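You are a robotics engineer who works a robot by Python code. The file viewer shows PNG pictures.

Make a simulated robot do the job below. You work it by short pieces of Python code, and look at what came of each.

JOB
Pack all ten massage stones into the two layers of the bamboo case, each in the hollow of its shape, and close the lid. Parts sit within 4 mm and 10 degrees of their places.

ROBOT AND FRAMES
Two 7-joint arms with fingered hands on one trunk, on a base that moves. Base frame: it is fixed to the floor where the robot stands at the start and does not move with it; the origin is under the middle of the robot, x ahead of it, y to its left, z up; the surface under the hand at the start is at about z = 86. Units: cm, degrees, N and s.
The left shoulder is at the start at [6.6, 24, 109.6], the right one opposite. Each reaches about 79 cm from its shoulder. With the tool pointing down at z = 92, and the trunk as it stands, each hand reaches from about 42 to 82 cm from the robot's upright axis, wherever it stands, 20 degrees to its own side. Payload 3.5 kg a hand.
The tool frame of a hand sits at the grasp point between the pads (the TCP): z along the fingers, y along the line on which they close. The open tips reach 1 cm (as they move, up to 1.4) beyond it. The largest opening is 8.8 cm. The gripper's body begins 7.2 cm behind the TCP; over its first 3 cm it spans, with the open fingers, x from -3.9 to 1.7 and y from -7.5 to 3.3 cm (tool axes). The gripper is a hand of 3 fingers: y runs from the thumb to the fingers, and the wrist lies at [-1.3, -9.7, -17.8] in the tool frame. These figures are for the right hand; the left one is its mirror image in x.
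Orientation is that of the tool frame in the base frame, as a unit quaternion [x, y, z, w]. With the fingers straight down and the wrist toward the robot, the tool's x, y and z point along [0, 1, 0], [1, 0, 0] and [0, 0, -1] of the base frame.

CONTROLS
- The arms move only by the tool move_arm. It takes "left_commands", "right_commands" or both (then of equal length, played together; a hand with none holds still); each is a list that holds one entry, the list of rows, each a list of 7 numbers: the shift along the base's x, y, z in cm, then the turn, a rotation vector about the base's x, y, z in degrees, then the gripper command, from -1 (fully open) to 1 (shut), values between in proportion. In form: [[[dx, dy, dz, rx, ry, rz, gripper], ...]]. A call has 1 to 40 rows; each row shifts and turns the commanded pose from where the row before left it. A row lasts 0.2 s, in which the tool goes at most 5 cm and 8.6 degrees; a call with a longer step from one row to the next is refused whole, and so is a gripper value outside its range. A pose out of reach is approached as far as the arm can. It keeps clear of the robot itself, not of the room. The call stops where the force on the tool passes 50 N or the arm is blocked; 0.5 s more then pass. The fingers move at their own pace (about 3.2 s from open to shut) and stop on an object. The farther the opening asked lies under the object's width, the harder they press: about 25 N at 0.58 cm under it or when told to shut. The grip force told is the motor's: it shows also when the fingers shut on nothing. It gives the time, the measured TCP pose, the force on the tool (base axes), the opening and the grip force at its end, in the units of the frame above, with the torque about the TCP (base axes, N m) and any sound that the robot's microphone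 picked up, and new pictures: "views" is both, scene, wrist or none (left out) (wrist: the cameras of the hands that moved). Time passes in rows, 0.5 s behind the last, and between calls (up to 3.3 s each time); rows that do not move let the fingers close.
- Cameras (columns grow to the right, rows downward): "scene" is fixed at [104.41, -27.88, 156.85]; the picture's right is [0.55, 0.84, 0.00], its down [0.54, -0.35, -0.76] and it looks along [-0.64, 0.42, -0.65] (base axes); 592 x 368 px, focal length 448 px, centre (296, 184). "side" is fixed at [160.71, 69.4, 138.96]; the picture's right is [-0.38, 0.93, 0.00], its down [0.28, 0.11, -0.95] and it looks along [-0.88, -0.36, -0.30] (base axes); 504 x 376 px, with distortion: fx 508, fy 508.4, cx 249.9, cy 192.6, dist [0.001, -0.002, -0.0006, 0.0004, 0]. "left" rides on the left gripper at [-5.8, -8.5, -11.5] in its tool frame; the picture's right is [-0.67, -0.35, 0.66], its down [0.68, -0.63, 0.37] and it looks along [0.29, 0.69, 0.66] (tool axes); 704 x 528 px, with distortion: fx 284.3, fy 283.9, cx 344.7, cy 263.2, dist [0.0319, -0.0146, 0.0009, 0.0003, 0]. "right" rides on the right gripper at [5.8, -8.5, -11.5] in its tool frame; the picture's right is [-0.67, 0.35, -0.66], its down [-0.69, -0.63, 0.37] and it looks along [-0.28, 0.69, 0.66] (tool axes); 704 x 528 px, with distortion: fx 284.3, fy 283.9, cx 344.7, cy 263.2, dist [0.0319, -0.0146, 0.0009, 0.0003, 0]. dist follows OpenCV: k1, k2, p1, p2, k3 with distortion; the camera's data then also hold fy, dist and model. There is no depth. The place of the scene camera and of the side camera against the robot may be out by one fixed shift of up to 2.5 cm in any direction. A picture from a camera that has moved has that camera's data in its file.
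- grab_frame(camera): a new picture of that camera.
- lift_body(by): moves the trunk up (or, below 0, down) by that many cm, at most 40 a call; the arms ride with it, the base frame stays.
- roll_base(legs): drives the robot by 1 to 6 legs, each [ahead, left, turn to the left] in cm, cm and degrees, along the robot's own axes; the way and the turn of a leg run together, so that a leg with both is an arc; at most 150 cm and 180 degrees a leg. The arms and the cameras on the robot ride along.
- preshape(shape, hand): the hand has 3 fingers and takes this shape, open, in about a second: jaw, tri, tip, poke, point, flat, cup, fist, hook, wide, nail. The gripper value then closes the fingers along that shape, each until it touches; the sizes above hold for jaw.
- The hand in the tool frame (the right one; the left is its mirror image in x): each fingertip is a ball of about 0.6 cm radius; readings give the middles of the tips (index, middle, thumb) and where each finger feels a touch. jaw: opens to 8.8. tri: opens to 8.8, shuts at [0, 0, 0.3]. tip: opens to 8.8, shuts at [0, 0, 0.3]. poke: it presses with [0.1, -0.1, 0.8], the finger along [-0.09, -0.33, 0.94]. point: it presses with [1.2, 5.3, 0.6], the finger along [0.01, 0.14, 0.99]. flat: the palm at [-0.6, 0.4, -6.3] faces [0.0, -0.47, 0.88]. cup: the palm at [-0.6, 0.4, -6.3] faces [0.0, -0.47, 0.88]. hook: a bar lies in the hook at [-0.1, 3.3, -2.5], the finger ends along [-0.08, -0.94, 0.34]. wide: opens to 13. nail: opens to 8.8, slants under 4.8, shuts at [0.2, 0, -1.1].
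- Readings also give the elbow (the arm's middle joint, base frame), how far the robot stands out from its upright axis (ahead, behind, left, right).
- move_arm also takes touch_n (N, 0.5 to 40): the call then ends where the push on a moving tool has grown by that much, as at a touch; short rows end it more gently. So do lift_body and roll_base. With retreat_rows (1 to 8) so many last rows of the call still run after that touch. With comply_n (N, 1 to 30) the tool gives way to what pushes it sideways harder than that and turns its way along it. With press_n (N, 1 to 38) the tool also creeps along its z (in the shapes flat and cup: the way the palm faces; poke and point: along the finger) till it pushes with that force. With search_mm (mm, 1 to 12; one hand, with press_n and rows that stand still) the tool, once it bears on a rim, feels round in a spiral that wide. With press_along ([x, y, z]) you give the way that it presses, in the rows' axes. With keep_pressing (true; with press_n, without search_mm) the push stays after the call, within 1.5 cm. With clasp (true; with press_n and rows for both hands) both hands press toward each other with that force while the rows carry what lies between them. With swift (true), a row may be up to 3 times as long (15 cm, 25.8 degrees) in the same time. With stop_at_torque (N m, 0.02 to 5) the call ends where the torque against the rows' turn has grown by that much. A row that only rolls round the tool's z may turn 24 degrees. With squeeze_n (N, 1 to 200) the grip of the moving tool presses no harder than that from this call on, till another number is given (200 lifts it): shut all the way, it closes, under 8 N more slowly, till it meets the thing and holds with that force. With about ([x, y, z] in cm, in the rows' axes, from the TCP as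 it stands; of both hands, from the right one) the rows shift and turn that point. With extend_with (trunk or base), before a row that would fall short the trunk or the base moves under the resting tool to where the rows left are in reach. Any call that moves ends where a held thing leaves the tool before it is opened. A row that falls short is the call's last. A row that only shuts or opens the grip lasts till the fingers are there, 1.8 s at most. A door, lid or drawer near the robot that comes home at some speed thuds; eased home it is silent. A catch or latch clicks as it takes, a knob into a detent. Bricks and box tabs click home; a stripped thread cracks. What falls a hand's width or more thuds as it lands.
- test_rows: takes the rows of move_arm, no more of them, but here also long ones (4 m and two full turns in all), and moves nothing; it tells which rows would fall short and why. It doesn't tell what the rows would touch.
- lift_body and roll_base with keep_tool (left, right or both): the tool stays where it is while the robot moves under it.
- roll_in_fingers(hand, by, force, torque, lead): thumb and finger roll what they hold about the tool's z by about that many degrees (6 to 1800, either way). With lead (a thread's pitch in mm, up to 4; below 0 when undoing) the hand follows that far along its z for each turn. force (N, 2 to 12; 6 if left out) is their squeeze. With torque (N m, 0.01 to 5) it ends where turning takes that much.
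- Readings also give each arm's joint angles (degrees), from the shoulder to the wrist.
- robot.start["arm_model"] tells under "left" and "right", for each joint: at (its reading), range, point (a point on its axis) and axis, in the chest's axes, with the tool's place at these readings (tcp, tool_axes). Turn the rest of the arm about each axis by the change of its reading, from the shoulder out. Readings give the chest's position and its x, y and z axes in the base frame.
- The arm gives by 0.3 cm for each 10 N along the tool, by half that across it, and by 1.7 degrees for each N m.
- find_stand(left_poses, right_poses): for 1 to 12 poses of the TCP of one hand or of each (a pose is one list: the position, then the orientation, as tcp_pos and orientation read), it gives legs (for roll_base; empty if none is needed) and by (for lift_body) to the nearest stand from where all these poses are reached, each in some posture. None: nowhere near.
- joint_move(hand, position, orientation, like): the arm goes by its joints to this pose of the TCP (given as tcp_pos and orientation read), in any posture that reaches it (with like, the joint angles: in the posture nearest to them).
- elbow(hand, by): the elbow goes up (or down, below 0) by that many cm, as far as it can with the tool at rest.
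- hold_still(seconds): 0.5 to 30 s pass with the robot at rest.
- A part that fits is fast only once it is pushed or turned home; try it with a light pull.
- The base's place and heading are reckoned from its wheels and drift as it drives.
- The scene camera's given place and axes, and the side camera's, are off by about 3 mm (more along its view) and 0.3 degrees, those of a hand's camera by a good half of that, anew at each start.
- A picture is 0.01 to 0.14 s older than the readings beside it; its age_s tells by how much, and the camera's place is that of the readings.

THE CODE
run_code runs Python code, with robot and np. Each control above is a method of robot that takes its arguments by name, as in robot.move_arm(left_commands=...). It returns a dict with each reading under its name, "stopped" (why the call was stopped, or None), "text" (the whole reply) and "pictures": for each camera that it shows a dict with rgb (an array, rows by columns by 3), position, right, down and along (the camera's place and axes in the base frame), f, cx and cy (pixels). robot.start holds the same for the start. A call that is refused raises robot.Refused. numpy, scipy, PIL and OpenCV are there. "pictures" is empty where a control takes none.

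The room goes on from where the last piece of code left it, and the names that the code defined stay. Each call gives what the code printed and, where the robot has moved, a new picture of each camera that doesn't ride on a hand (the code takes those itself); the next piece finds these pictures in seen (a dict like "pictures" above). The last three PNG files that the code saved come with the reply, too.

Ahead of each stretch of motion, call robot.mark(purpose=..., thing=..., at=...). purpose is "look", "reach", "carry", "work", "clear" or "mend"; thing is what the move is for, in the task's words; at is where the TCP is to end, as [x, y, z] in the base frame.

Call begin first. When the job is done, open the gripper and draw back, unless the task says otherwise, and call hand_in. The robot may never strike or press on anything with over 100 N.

Request:
begin()

```text
The code runs in /workdir/runs/start0.
time_s: 0.0
left_tcp_pos: [40.01, 41.28, 107.53]
left_orientation: [0.707, 0.707, 0.0, -0.001]
left_force: [0.1, -1.1, -1.2]
left_torque: [0.04, -0.01, 0.0]
left_gripper_width: 8.76
left_finger_force: 0.1
left_shape: jaw
left_fingertips: [[-0.49, 4.92, 0.11], [0.84, 4.97, 0.38], [0.05, -5.03, 0.09]]
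left_joint angles: [-8.4, 90.6, 52.3, 121.4, 121.9, -103.0, 62.4]
left_elbow: [7.56, 54.42, 111.68]
right_tcp_pos: [40.45, 2.19, 115.53]
right_orientation: [0.707, 0.707, -0.001, -0.001]
right_force: [1.3, -0.5, 0.5]
right_torque: [-0.01, 0.01, 0.01]
right_gripper_width: 8.76
right_finger_force: 0.1
right_shape: jaw
right_fingertips: [[0.54, 4.87, 0.17], [-0.94, 4.94, 0.31], [0.0, -4.95, 0.17]]
right_joint angles: [143.5, 46.1, -81.7, 109.8, -115.0, 105.5, -118.6]
right_elbow: [29.61, -27.62, 134.15]
trunk travel left (down, up): [-18.1, 27.3]
robot x, y, heading: [0.06, 0.44, 0.1]
stands out: [46.8, 23.0, 60.8, 32.8]
chest position: [3.26, 0.24, 110.21]
chest axes: [[0.9801, -0.0003, -0.1987], [0.0, 1.0, -0.0016], [0.1987, 0.0015, 0.9801]]
at 0 s; pictures: scene, side
```

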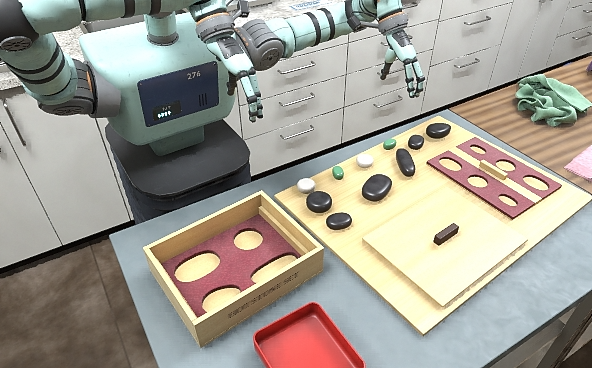

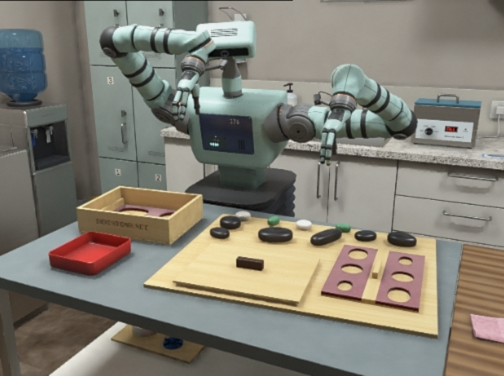

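```python
import cv2, json
from PIL import Image
print(robot.start.keys())
for k,v in robot.start.items():
    if k not in ('pictures','text'): print(k, v)
P={}
for c in ['scene','side','left','right']:
    r=robot.grab_frame(camera=c)
    p=r['pictures'][c]; P[c]=p
    print(c,{k:(v if k!='rgb' else v.shape) for k,v in p.items()})
def save(img,name,s=1,box=None):
    im=Image.fromarray(np.asarray(img).astype(np.uint8))
    if box: im=im.crop(box)
    if s!=1: im=im.resize((int(im.width*s),int(im.height*s)),Image.BICUBIC)
    im.save(name)
save(P['scene']['rgb'],'scene.png',3)
save(P['left']['rgb'],'left.png',2)
save(P['right']['rgb'],'right.png',2)
```

```text
dict_keys(['stopped', 'text', 'time_s', 'left_tcp_pos', 'left_orientation', 'left_force', 'left_torque', 'left_gripper_width', 'left_finger_force', 'left_shape', 'left_fingertips', 'left_joint angles', 'left_elbow', 'right_tcp_pos', 'right_orientation', 'right_force', 'right_torque', 'right_gripper_width', 'right_finger_force', 'right_shape', 'right_fingertips', 'right_joint angles', 'right_elbow', 'trunk travel left (down, up)', 'robot x, y, heading', 'stands out', 'chest position', 'chest axes', 'pictures', 'arm_model'])
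stopped None
time_s 0.0
left_tcp_pos [40.01, 41.28, 107.53]
left_orientation [0.707, 0.707, 0.0, -0.001]
left_force [0.1, -1.1, -1.2]
left_torque [0.04, -0.01, 0.0]
left_gripper_width 8.76
left_finger_force 0.1
left_shape jaw
left_fingertips [[-0.49, 4.92, 0.11], [0.84, 4.97, 0.38], [0.05, -5.03, 0.09]]
left_joint angles [-8.4, 90.6, 52.3, 121.4, 121.9, -103.0, 62.4]
left_elbow [7.56, 54.42, 111.68]
right_tcp_pos [40.45, 2.19, 115.53]
right_orientation [0.707, 0.707, -0.001, -0.001]
right_force [1.3, -0.5, 0.5]
right_torque [-0.01, 0.01, 0.01]
right_gripper_width 8.76
right_finger_force 0.1
right_shape jaw
right_fingertips [[0.54, 4.87, 0.17], [-0.94, 4.94, 0.31], [0.0, -4.95, 0.17]]
right_joint angles [143.5, 46.1, -81.7, 109.8, -115.0, 105.5, -118.6]
right_elbow [29.61, -27.62, 134.15]
trunk travel left (down, up) [-18.1, 27.3]
robot x, y, heading [0.06, 0.44, 0.1]
stands out [46.8, 23.0, 60.8, 32.8]
chest position [3.26, 0.24, 110.21]
chest axes [[0.9801, -0.0003, -0.1987], [0.0, 1.0, -0.0016], [0.1987, 0.0015, 0.9801]]
arm_model {'left': {'at': [-8.4, 90.56, 52.27, 121.39, 121.88, -102.97, 62.44], 'range': [[-66.0, 170.0], [-23.0, 147.0], [-147.0, 147.0], [2.0, 144.0], [-164.0, 164.0], [-164.0, 164.0], [-172.0, 172.0]], 'point': [[3.69, 17.13, 0.1], [3.39, 23.86, 0.13], [3.01, 32.89, 0.26], [4.19, 54.0, 2.58], [10.94, 51.89, 9.06], [23.21, 42.11, 20.53], [27.34, 42.12, 16.89]], 'axis': [[0.0011, -0.9549, -0.297], [0.9896, 0.0437, -0.1368], [0.0421, -0.999, -0.0141], [0.6987, 0.0396, -0.7143], [-0.6316, 0.5031, -0.5899], [-0.8825, -0.4012, -0.2453], [-0.7496, -0.0024, 0.6619]], 'slides': [False, False, False, False, False, False, False], 'tcp': [36.27, 40.89, 5.05], 'tool_axes': [[-0.0012, 1.0, 0.0021], [0.9797, 0.0008, 0.2004], [0.2004, 0.0024, -0.9797]]}, 'right': {'at':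 [143.5, 46.09, -81.65, 109.8, -115.01, 105.5, -118.6], 'range': [[-66.0, 170.0], [-23.0, 147.0], [-147.0, 147.0], [2.0, 144.0], [-164.0, 164.0], [-164.0, 164.0], [-172.0, 172.0]], 'point': [[3.7, -17.47, 0.05], [4.88, -23.16, 3.48], [9.56, -25.46, 10.85], [20.98, -28.04, 28.62], [22.38, -18.68, 30.18], [22.02, 0.67, 28.39], [26.14, 0.69, 24.74]], 'axis': [[-0.0005, -0.9558, 0.294], [0.8054, -0.1747, -0.5664], [0.5187, -0.2549, 0.8161], [-0.8385, 0.0347, 0.5438], [-0.0186, 0.9956, -0.0923], [-0.1296, 0.4166, -0.8998], [0.749, 0.0026, -0.6626]], 'slides': [False, False, False, False, False, False, False], 'tcp': [35.06, 2.0, 12.9], 'tool_axes': [[-0.0012, 1.0, 0.0025], [0.9799, 0.0007, 0.1994], [0.1994, 0.0027, -0.9799]]}}
scene {'position': array([104.41, -27.88, 156.85]), 'right': array([0.5473, 0.837 , 0.    ]), 'down': array([ 0.5399, -0.3531, -0.7641]), 'along': array([-0.6395,  0.4182, -0.6451]), 'f': 447.7, 'cx': 296.0, 'cy': 184.0, 'age_s': 0.051, 'rgb': (368, 592, 3)}
side {'position': array([160.71,  69.4 , 138.96]), 'right': array([-0.3775,  0.926 ,  0.    ]), 'down': array([ 0.2803,  0.1143, -0.9531]), 'along': array([-0.8826, -0.3598, -0.3027]), 'f': 508.0, 'cx': 249.9, 'cy': 192.6, 'fy': 508.4, 'dist': array([ 0.001 , -0.002 , -0.0006,  0.0004,  0.    ]), 'model': 'radial', 'age_s': 0.041, 'rgb': (376, 504, 3)}
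left {'position': array([ 31.58,  35.35, 119.12]), 'right': array([-0.3487, -0.6707, -0.6546]), 'down': array([-0.6316,  0.6841, -0.3646]), 'along': array([ 0.6924,  0.2864, -0.6623]), 'f': 284.3, 'cx': 344.7, 'cy': 263.2, 'fy': 283.9, 'dist': array([ 0.0319, -0.0146,  0.0009,  0.0003,  0.    ]), 'model': 'radial', 'age_s': 0.043, 'rgb': (528, 704, 3)}
right {'position': array([ 31.86,   8.07, 127.19]), 'right': array([ 0.3497, -0.6696,  0.6553]), 'down': array([-0.6298, -0.6858, -0.3646]), 'along': array([ 0.6936, -0.2852, -0.6616]), 'f': 284.3, 'cx': 344.7, 'cy': 263.2, 'fy': 283.9, 'dist': array([ 0.0319, -0.0146,  0.0009,  0.0003,  0.    ]), 'model': 'radial', 'age_s': 0.041, 'rgb': (528, 704, 3)}
at 0 s; pictures: scene.png, left.png, right.png
```

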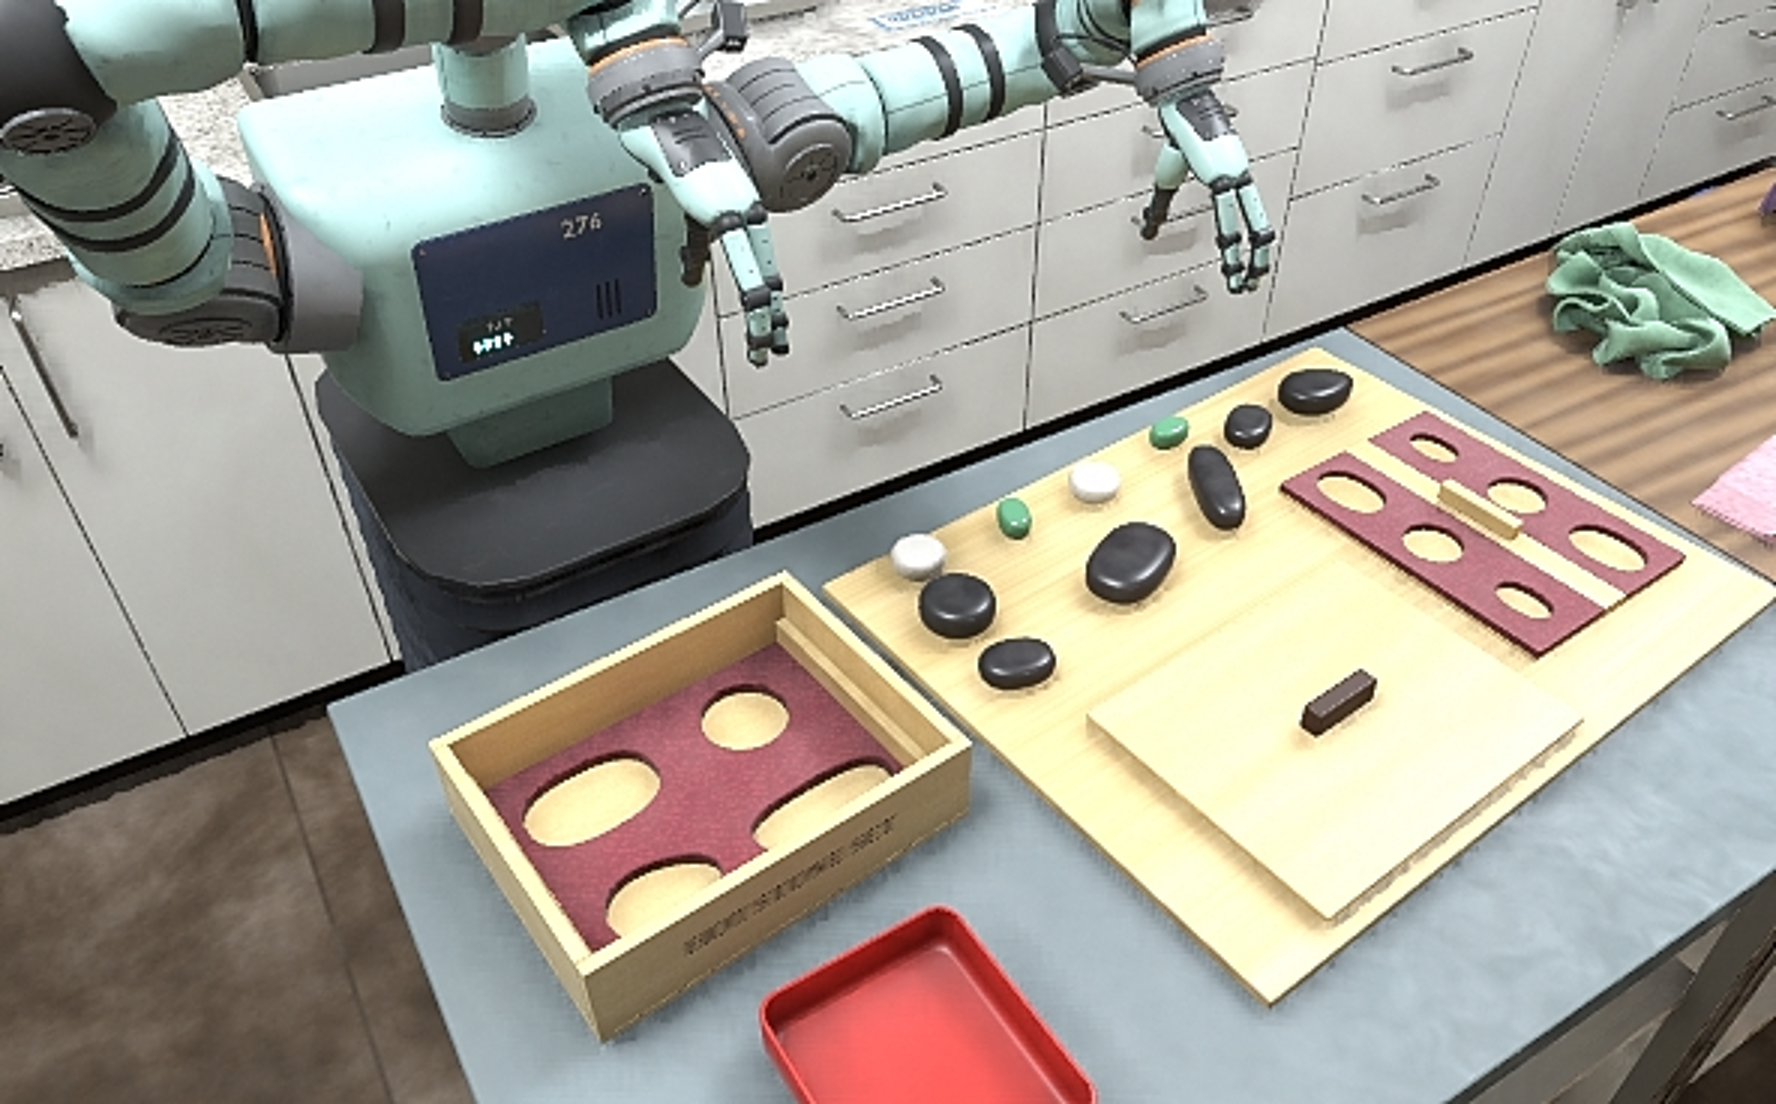

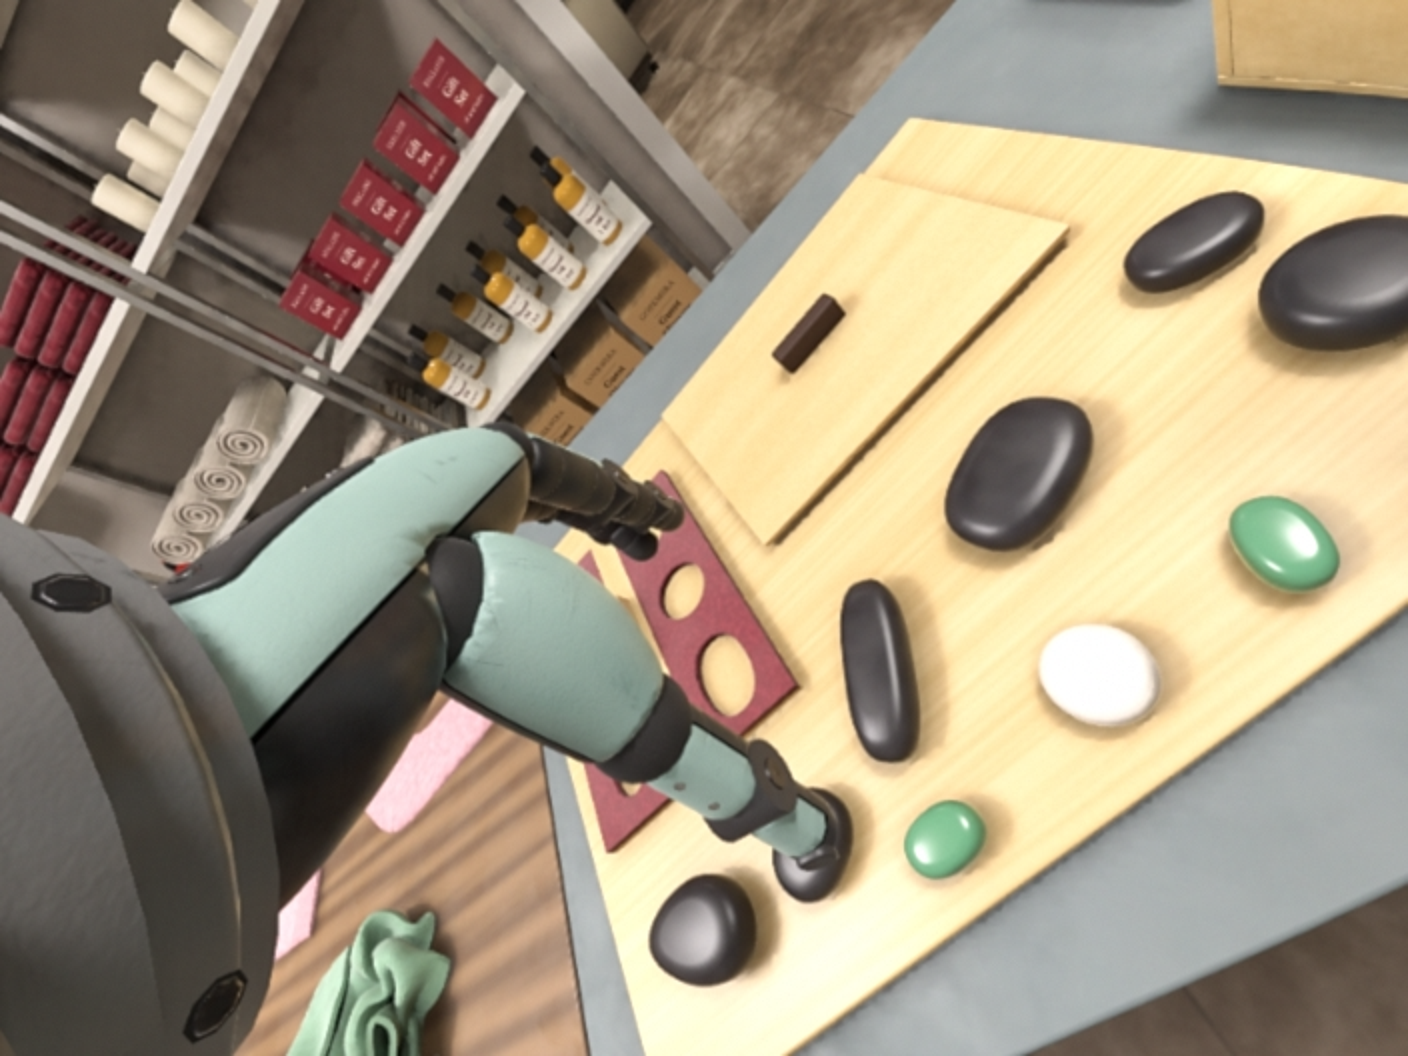

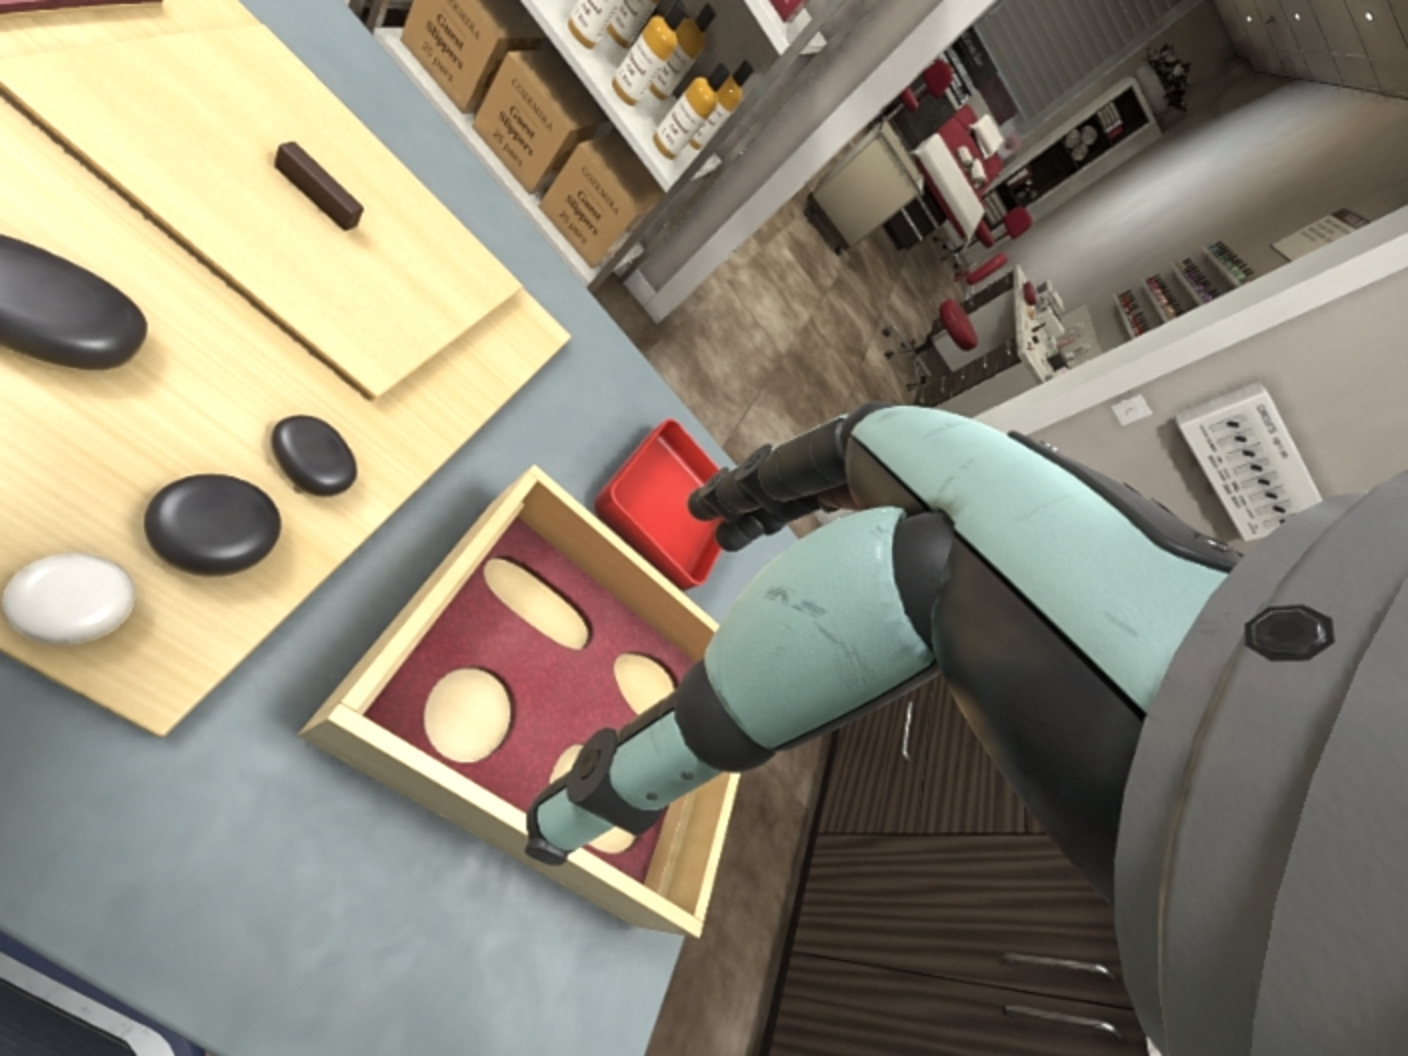

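```python
def K(p): return np.array([[p['f'],0,p['cx']],[0,p.get('fy',p['f']),p['cy']],[0,0,1.]])
def Rm(p): return np.array([p['right'],p['down'],p['along']],float)
def D(p): return np.array(p.get('dist',np.zeros(5)),float)
def proj(p,X):
    X=np.atleast_2d(np.array(X,float))
    c=(X-p['position'])@Rm(p).T
    x=c[:,0]/c[:,2]; y=c[:,1]/c[:,2]
    k1,k2,p1,p2,k3=D(p); r2=x*x+y*y
    rad=1+k1*r2+k2*r2*r2+k3*r2**3
    xd=x*rad+2*p1*x*y+p2*(r2+2*x*x); yd=y*rad+p1*(r2+2*y*y)+2*p2*x*y
    k=K(p)
    return np.c_[k[0,0]*xd+k[0,2],k[1,1]*yd+k[1,2]]
def rays(p,uv):
    uv=np.atleast_2d(np.array(uv,float))
    n=cv2.undistortPointsIter(uv.reshape(-1,1,2),K(p),D(p),None,None,(cv2.TERM_CRITERIA_COUNT|cv2.TERM_CRITERIA_EPS,50,1e-9)).reshape(-1,2)
    d=np.c_[n,np.ones(len(n))]@Rm(p)
    return d/np.linalg.norm(d,axis=1,keepdims=True)
def onz(p,uv,z):
    d=rays(p,uv); t=(z-p['position'][2])/d[:,2]
    return p['position']+d*t[:,None]
def tri(obs):
    A=np.zeros((3,3));b=np.zeros(3);L=[]
    for p,uv in obs:
        d=rays(p,uv)[0];M=np.eye(3)-np.outer(d,d);A+=M;b+=M@p['position'];L.append((M,p['position']))
    X=np.linalg.solve(A,b)
    return X,[round(float(np.linalg.norm(M@(X-o))),2) for M,o in L]
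def avg(c,n=8):
    ps=[robot.grab_frame(camera=c)['pictures'][c] for i in range(n)]
    p=dict(ps[-1]); p['rgb']=np.mean([q['rgb'].astype(float) for q in ps],axis=0)
    return p
def ortho(p,x0,x1,y0,y1,z,s=20):
    # picture: up = +x, left = +y
    xs=x1-(np.arange(int((x1-x0)*s))+.5)/s; ys=y1-(np.arange(int((y1-y0)*s))+.5)/s
    Y,X=np.meshgrid(ys,xs)
    uv=proj(p,np.c_[X.ravel(),Y.ravel(),np.full(X.size,z)]).astype(np.float32)
    return cv2.remap(np.clip(p['rgb'],0,255).astype(np.uint8),uv[:,0].reshape(X.shape),uv[:,1].reshape(X.shape),cv2.INTER_CUBIC)
np.set_printoptions(precision=2,suppress=True,linewidth=150)
P0={c:avg(c) for c in ['scene','side','left','right']}
print(robot.grab_frame(camera='scene')['text'])
save(P0['side']['rgb'],'a.png',4,(40,160,460,350))
save(P0['scene']['rgb'],'b.png',7,(130,180,340,355))
save(P0['scene']['rgb'],'c.png',5,(270,105,592,340))
```

```text
taken
at 0 s; pictures: a.png, b.png, c.png
```

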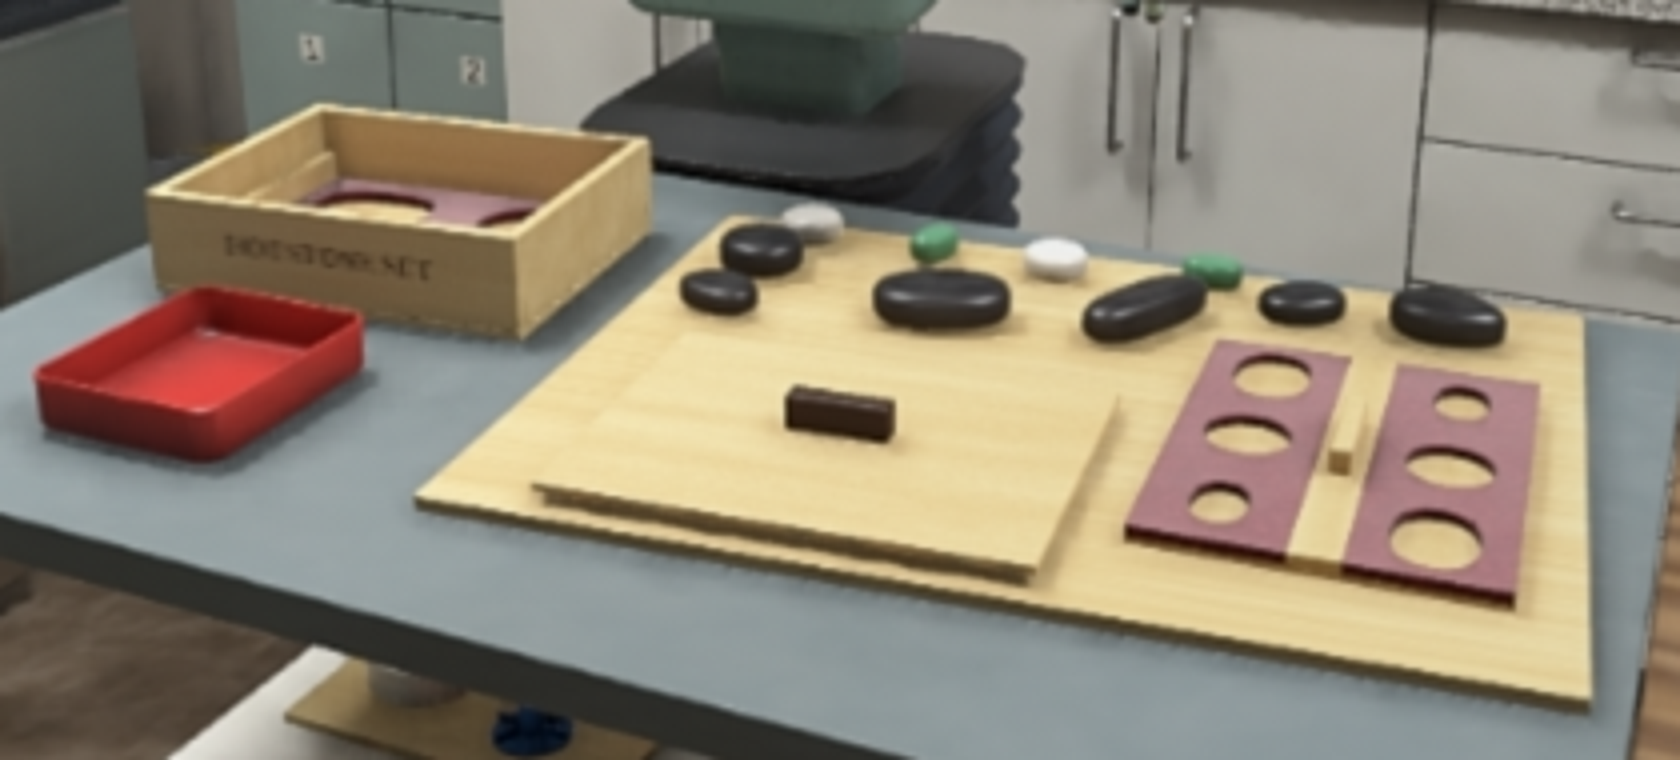

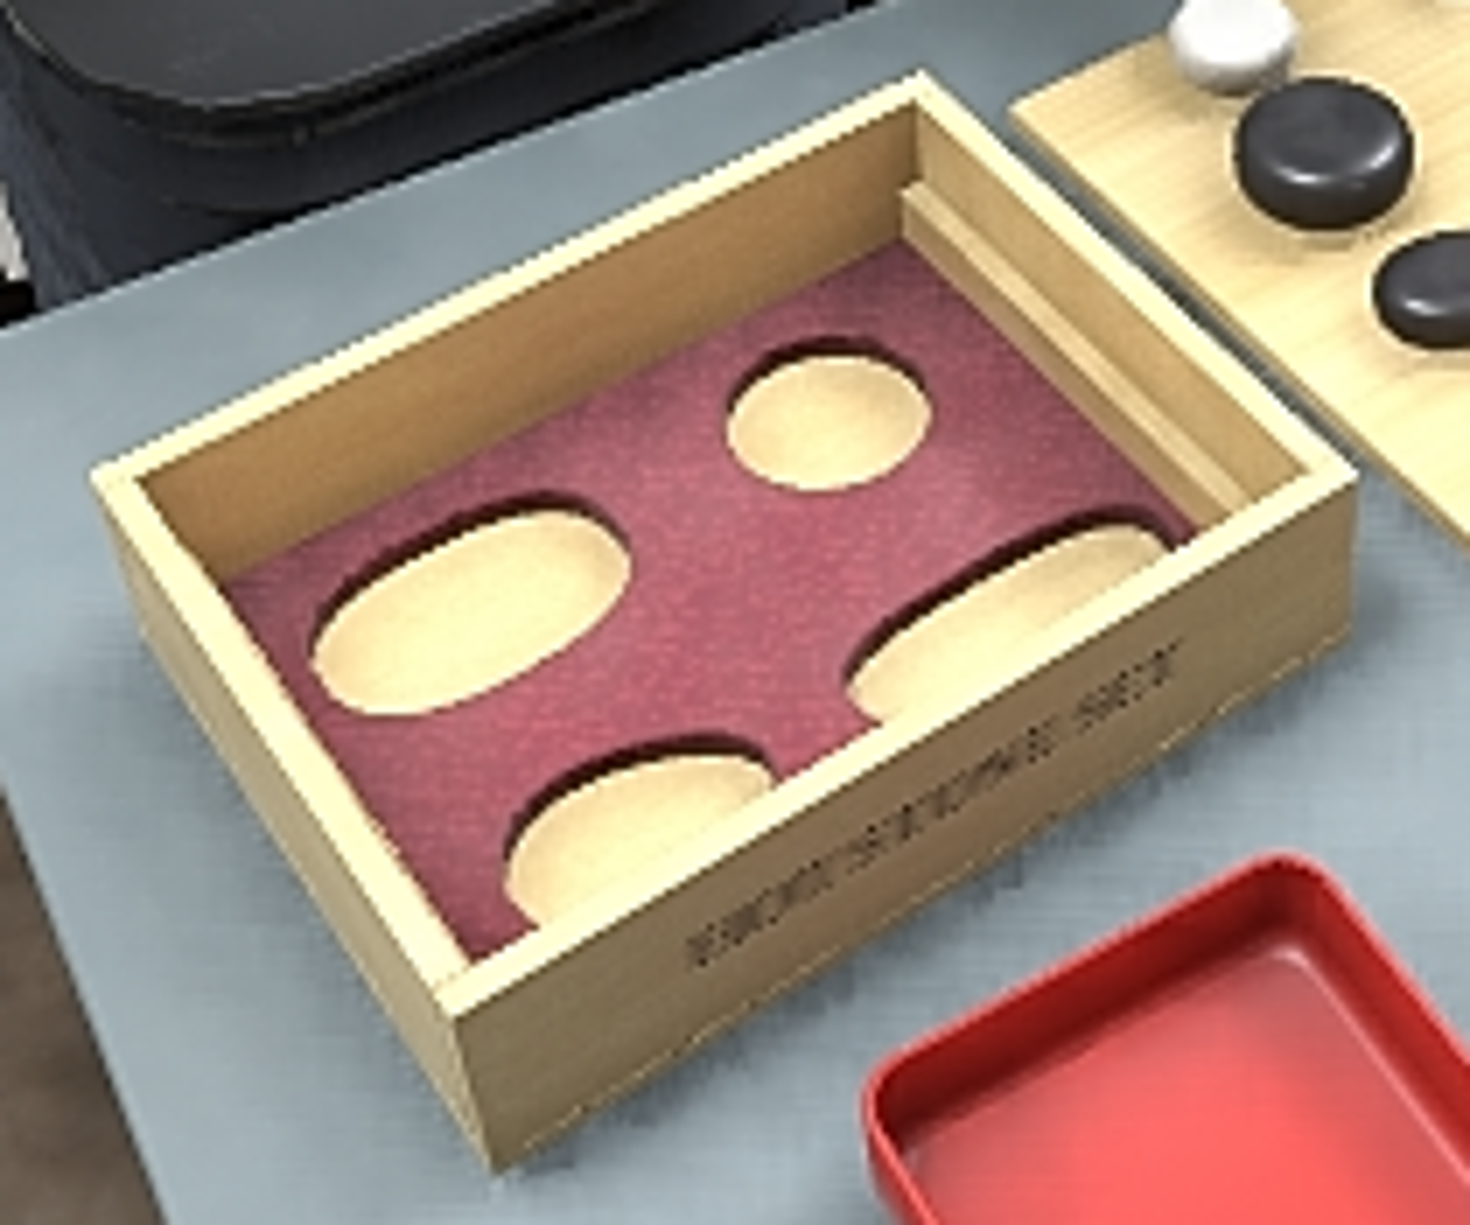

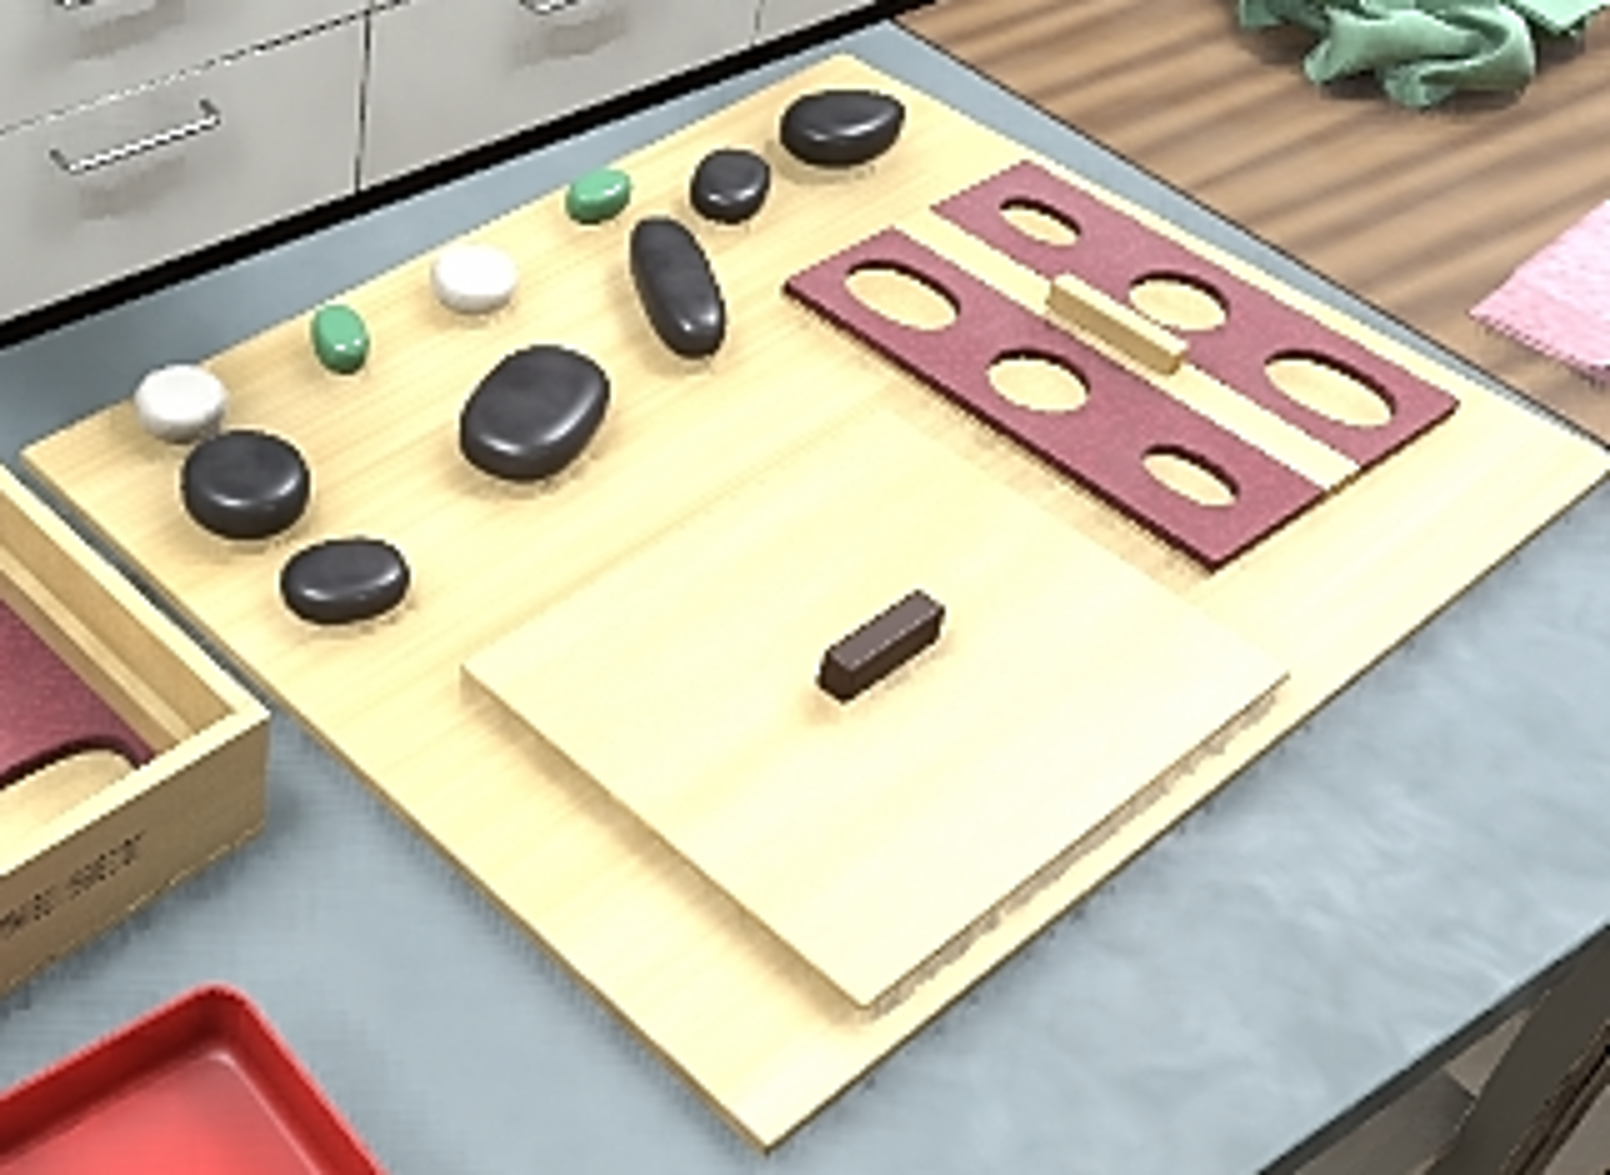

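```python
from scipy.optimize import least_squares
from scipy.spatial.transform import Rotation as Rot
sb=lambda x,y:('scene',(x/7+130-.5,y/7+180-.5))
sc=lambda x,y:('scene',(x/5+270-.5,y/5+105-.5))
sd=lambda x,y:('side',(x/4+40-.5,y/4+160-.5))
rr=lambda x,y:('right',(x/2-.5,y/2-.5))
ll=lambda x,y:('left',(x/2-.5,y/2-.5))
OBS={'B1':[sb(1009,107),rr(165,735),sd(728,216)],
'B2':[sc(767,1146),rr(570,338),ll(911,118),sd(415,495)],
'B4':[sc(843,53),sd(1584,316)],
'L1':[sc(462,665),rr(377,394),ll(1069,225)],
'L2':[sc(864,1003),rr(523,288),ll(863,173),sd(532,484)],
'L3':[sc(1290,675),ll(662,415),sd(1032,568)],
'L4':[ll(765,541),sd(1118,392)],
'C1':[sb(921,70),rr(301,733),sd(648,138)],
'C2':[sb(1358,470),rr(535,465),sd(517,236)],
'C3':[sb(455,1018),sd(148,191)],
'C4':[sb(90,472),rr(699,936),sd(318,103)],
'T1':[sc(783,286),ll(798,686),sd(1218,340)],
'T2':[sc(1213,563),ll(662,470),sd(1126,527)],
'T3':[sc(1459,402),sd(1515,593)],
'T4':[sc(1025,160),ll(609,850),sd(1539,382)]}
for k,o in OBS.items(): print(k,*tri([(P0[c],uv) for c,uv in o]))
def adj(p,d):
    q=dict(p); R=Rot.from_rotvec(np.radians(d[3:6]))
    q['position']=p['position']+d[:3]
    for k in ('right','down','along'): q[k]=R.apply(p[k])
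    return q
cams=['scene','side','left','right']; names=list(OBS)
def res(x):
    sh=x[:3]; r=list(sh/1.5)
    C={}
    for i,c in enumerate(cams):
        d=x[3+6*i:9+6*i].copy()
        r+=list(d/(0.3 if i<2 else 0.17))
        if i<2: d[:3]+=sh
        C[c]=adj(P0[c],d)
    for j,n in enumerate(names):
        X=x[27+3*j:30+3*j]
        for c,uv in OBS[n]: r+=list((proj(C[c],X)[0]-uv)/0.5)
    return np.array(r)
x0=np.r_[np.zeros(27),np.concatenate([tri([(P0[c],uv) for c,uv in OBS[n]])[0] for n in names])]
s=least_squares(res,x0); x=s.x
print(s.cost,x[:3]); print(x[3:27].reshape(4,6))
for j,n in enumerate(names): print(n,x[27+3*j:30+3*j])
print(res(x)[27:]*.5)
```

```text
B1 [36.39 10.09 88.56] [0.53, 0.38, 0.43]
B2 [80.58 13.   87.87] [0.62, 0.43, 0.46, 0.88]
B4 [33.22 67.83 88.82] [0.33, 0.33]
L1 [58.6  18.08 88.71] [0.22, 0.1, 0.15]
L2 [78.89 19.04 89.07] [0.7, 0.33, 0.5, 0.7]
L3 [77.47 45.47 89.24] [0.61, 0.64, 0.52]
L4 [56.22 43.81 89.57] [0.08, 0.08]
C1 [38.76  5.53 94.31] [0.78, 0.83, 0.92]
C2 [59.79  6.9  94.49] [0.57, 0.51, 0.61]
C3 [ 62.68 -19.49  95.21] [0.4, 0.4]
C4 [ 41.37 -20.98  94.41] [0.5, 0.76, 0.93]
T1 [47.25 47.6  89.28] [0.64, 0.58, 0.52]
T2 [71.63 48.44 89.18] [0.6, 0.63, 0.43]
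T3 [71.82 66.79 89.99] [0.14, 0.14]
T4 [46.91 65.91 89.47] [0.57, 0.89, 0.63]
29.95703157108468 [-0.58 -0.05 -0.87]
[[-0.05  0.07  0.03 -0.23 -0.02 -0.21]
 [ 0.02 -0.07 -0.07  0.09 -0.5  -0.11]
 [-0.08  0.12  0.13  0.09  0.09 -0.08]
 [ 0.09 -0.11 -0.12 -0.09  0.04  0.18]]
B1 [36.25 10.15 87.01]
B2 [80.77 13.01 87.13]
B4 [32.75 68.16 86.96]
L1 [58.7  17.89 88.35]
L2 [79.09 19.05 88.33]
L3 [77.68 45.57 88.31]
L4 [57.28 44.29 88.28]
C1 [38.45  5.72 92.65]
C2 [59.93  6.91 93.43]
C3 [ 61.72 -19.62  93.21]
C4 [ 41.34 -21.07  93.33]
T1 [47.39 47.88 87.94]
T2 [71.88 48.57 88.19]
T3 [71.5  66.98 88.33]
T4 [47.01 66.27 88.23]
[-0.17  0.47 -0.09 -0.09  0.07 -0.44  0.22 -0.24  0.19 -0.25  0.43 -0.07  0.03  0.35 -0.    0.02  0.01 -0.02  0.55 -0.22 -0.06  0.5  -0.09 -0.13
 -0.42  0.53 -0.35 -0.12 -0.38  0.08 -0.13 -0.46  0.18 -0.19  0.41 -0.3   0.31  0.06 -0.1   0.14 -0.27  0.   -0.77 -0.48  0.61 -0.05  2.23  0.91
 -0.04  0.11 -0.5  -0.14 -0.73 -0.38  0.01 -0.33 -0.41  0.36  0.36  0.09 -0.05  0.17 -0.43 -0.24 -0.12 -0.18 -0.13  0.07 -0.28  0.24  0.25  0.16
  0.16  0.2  -0.09 -0.28 -0.01  0.14  0.06 -0.09 -0.15  0.18 -0.26  0.09 -0.23  0.15]
at 0 s; pictures: none, as the robot has not moved
```

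```python
OBS['C1']=[sb(921,70),sd(648,138)]
x0=np.r_[np.zeros(27),np.concatenate([tri([(P0[c],uv) for c,uv in OBS[n]])[0] for n in names])]
s=least_squares(res,x0); x=s.x
print(s.cost,x[:3]); print(x[3:27].reshape(4,6))
PT={n:x[27+3*j:30+3*j] for j,n in enumerate(names)}
for n in PT: print(n,PT[n])
DC={}
for i,c in enumerate(cams):
    d=x[3+6*i:9+6*i].copy()
    if i<2: d[:3]+=x[:3]
    DC[c]=d
C0={c:adj(P0[c],DC[c]) for c in cams}
def grid(img,x0,x1,y0,y1,s,step=5):
    img=img.copy()
    for X in range(int(np.ceil(x0/step))*step,int(x1)+1,step):
        v=int((x1-X)*s); cv2.line(img,(0,v),(img.shape[1],v),(0,160,255),1); cv2.putText(img,str(X),(2,v-2),0,0.5,(0,0,255),1)
    for Y in range(int(np.ceil(y0/step))*step,int(y1)+1,step):
        u=int((y1-Y)*s); cv2.line(img,(u,0),(u,img.shape[0]),(0,160,255),1); cv2.putText(img,str(Y),(u+2,12),0,0.5,(0,0,255),1)
    return img
def og(p,x0,x1,y0,y1,z,s=20,step=5): return grid(ortho(p,x0,x1,y0,y1,z,s),x0,x1,y0,y1,s,step)
save(og(C0['scene'],28,85,-25,72,88,18),'a.png')
save(og(C0['left'],28,85,0,72,88,18),'b.png')
save(P0['right']['rgb'],'c.png',6,(140,220,390,480))
```

```text
11.91174476865598 [-0.55 -0.02 -1.02]
[[ 0.02  0.01  0.06 -0.16  0.03 -0.16]
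 [-0.04 -0.01 -0.1   0.11 -0.36  0.03]
 [-0.02  0.08  0.11  0.12  0.06 -0.11]
 [ 0.03 -0.08 -0.1  -0.11 -0.01  0.12]]
B1 [36.22 10.15 87.05]
B2 [80.79 12.98 87.15]
B4 [32.83 67.95 87.17]
L1 [58.71 17.88 88.38]
L2 [79.11 19.02 88.36]
L3 [77.68 45.51 88.37]
L4 [57.27 44.2  88.39]
C1 [39.44  5.38 93.32]
C2 [59.95  6.88 93.43]
C3 [ 61.88 -19.64  93.3 ]
C4 [ 41.33 -21.13  93.28]
T1 [47.41 47.78 88.06]
T2 [71.88 48.49 88.27]
T3 [71.49 66.87 88.44]
T4 [47.04 66.1  88.37]
at 0 s; pictures: a.png, b.png, c.png
```

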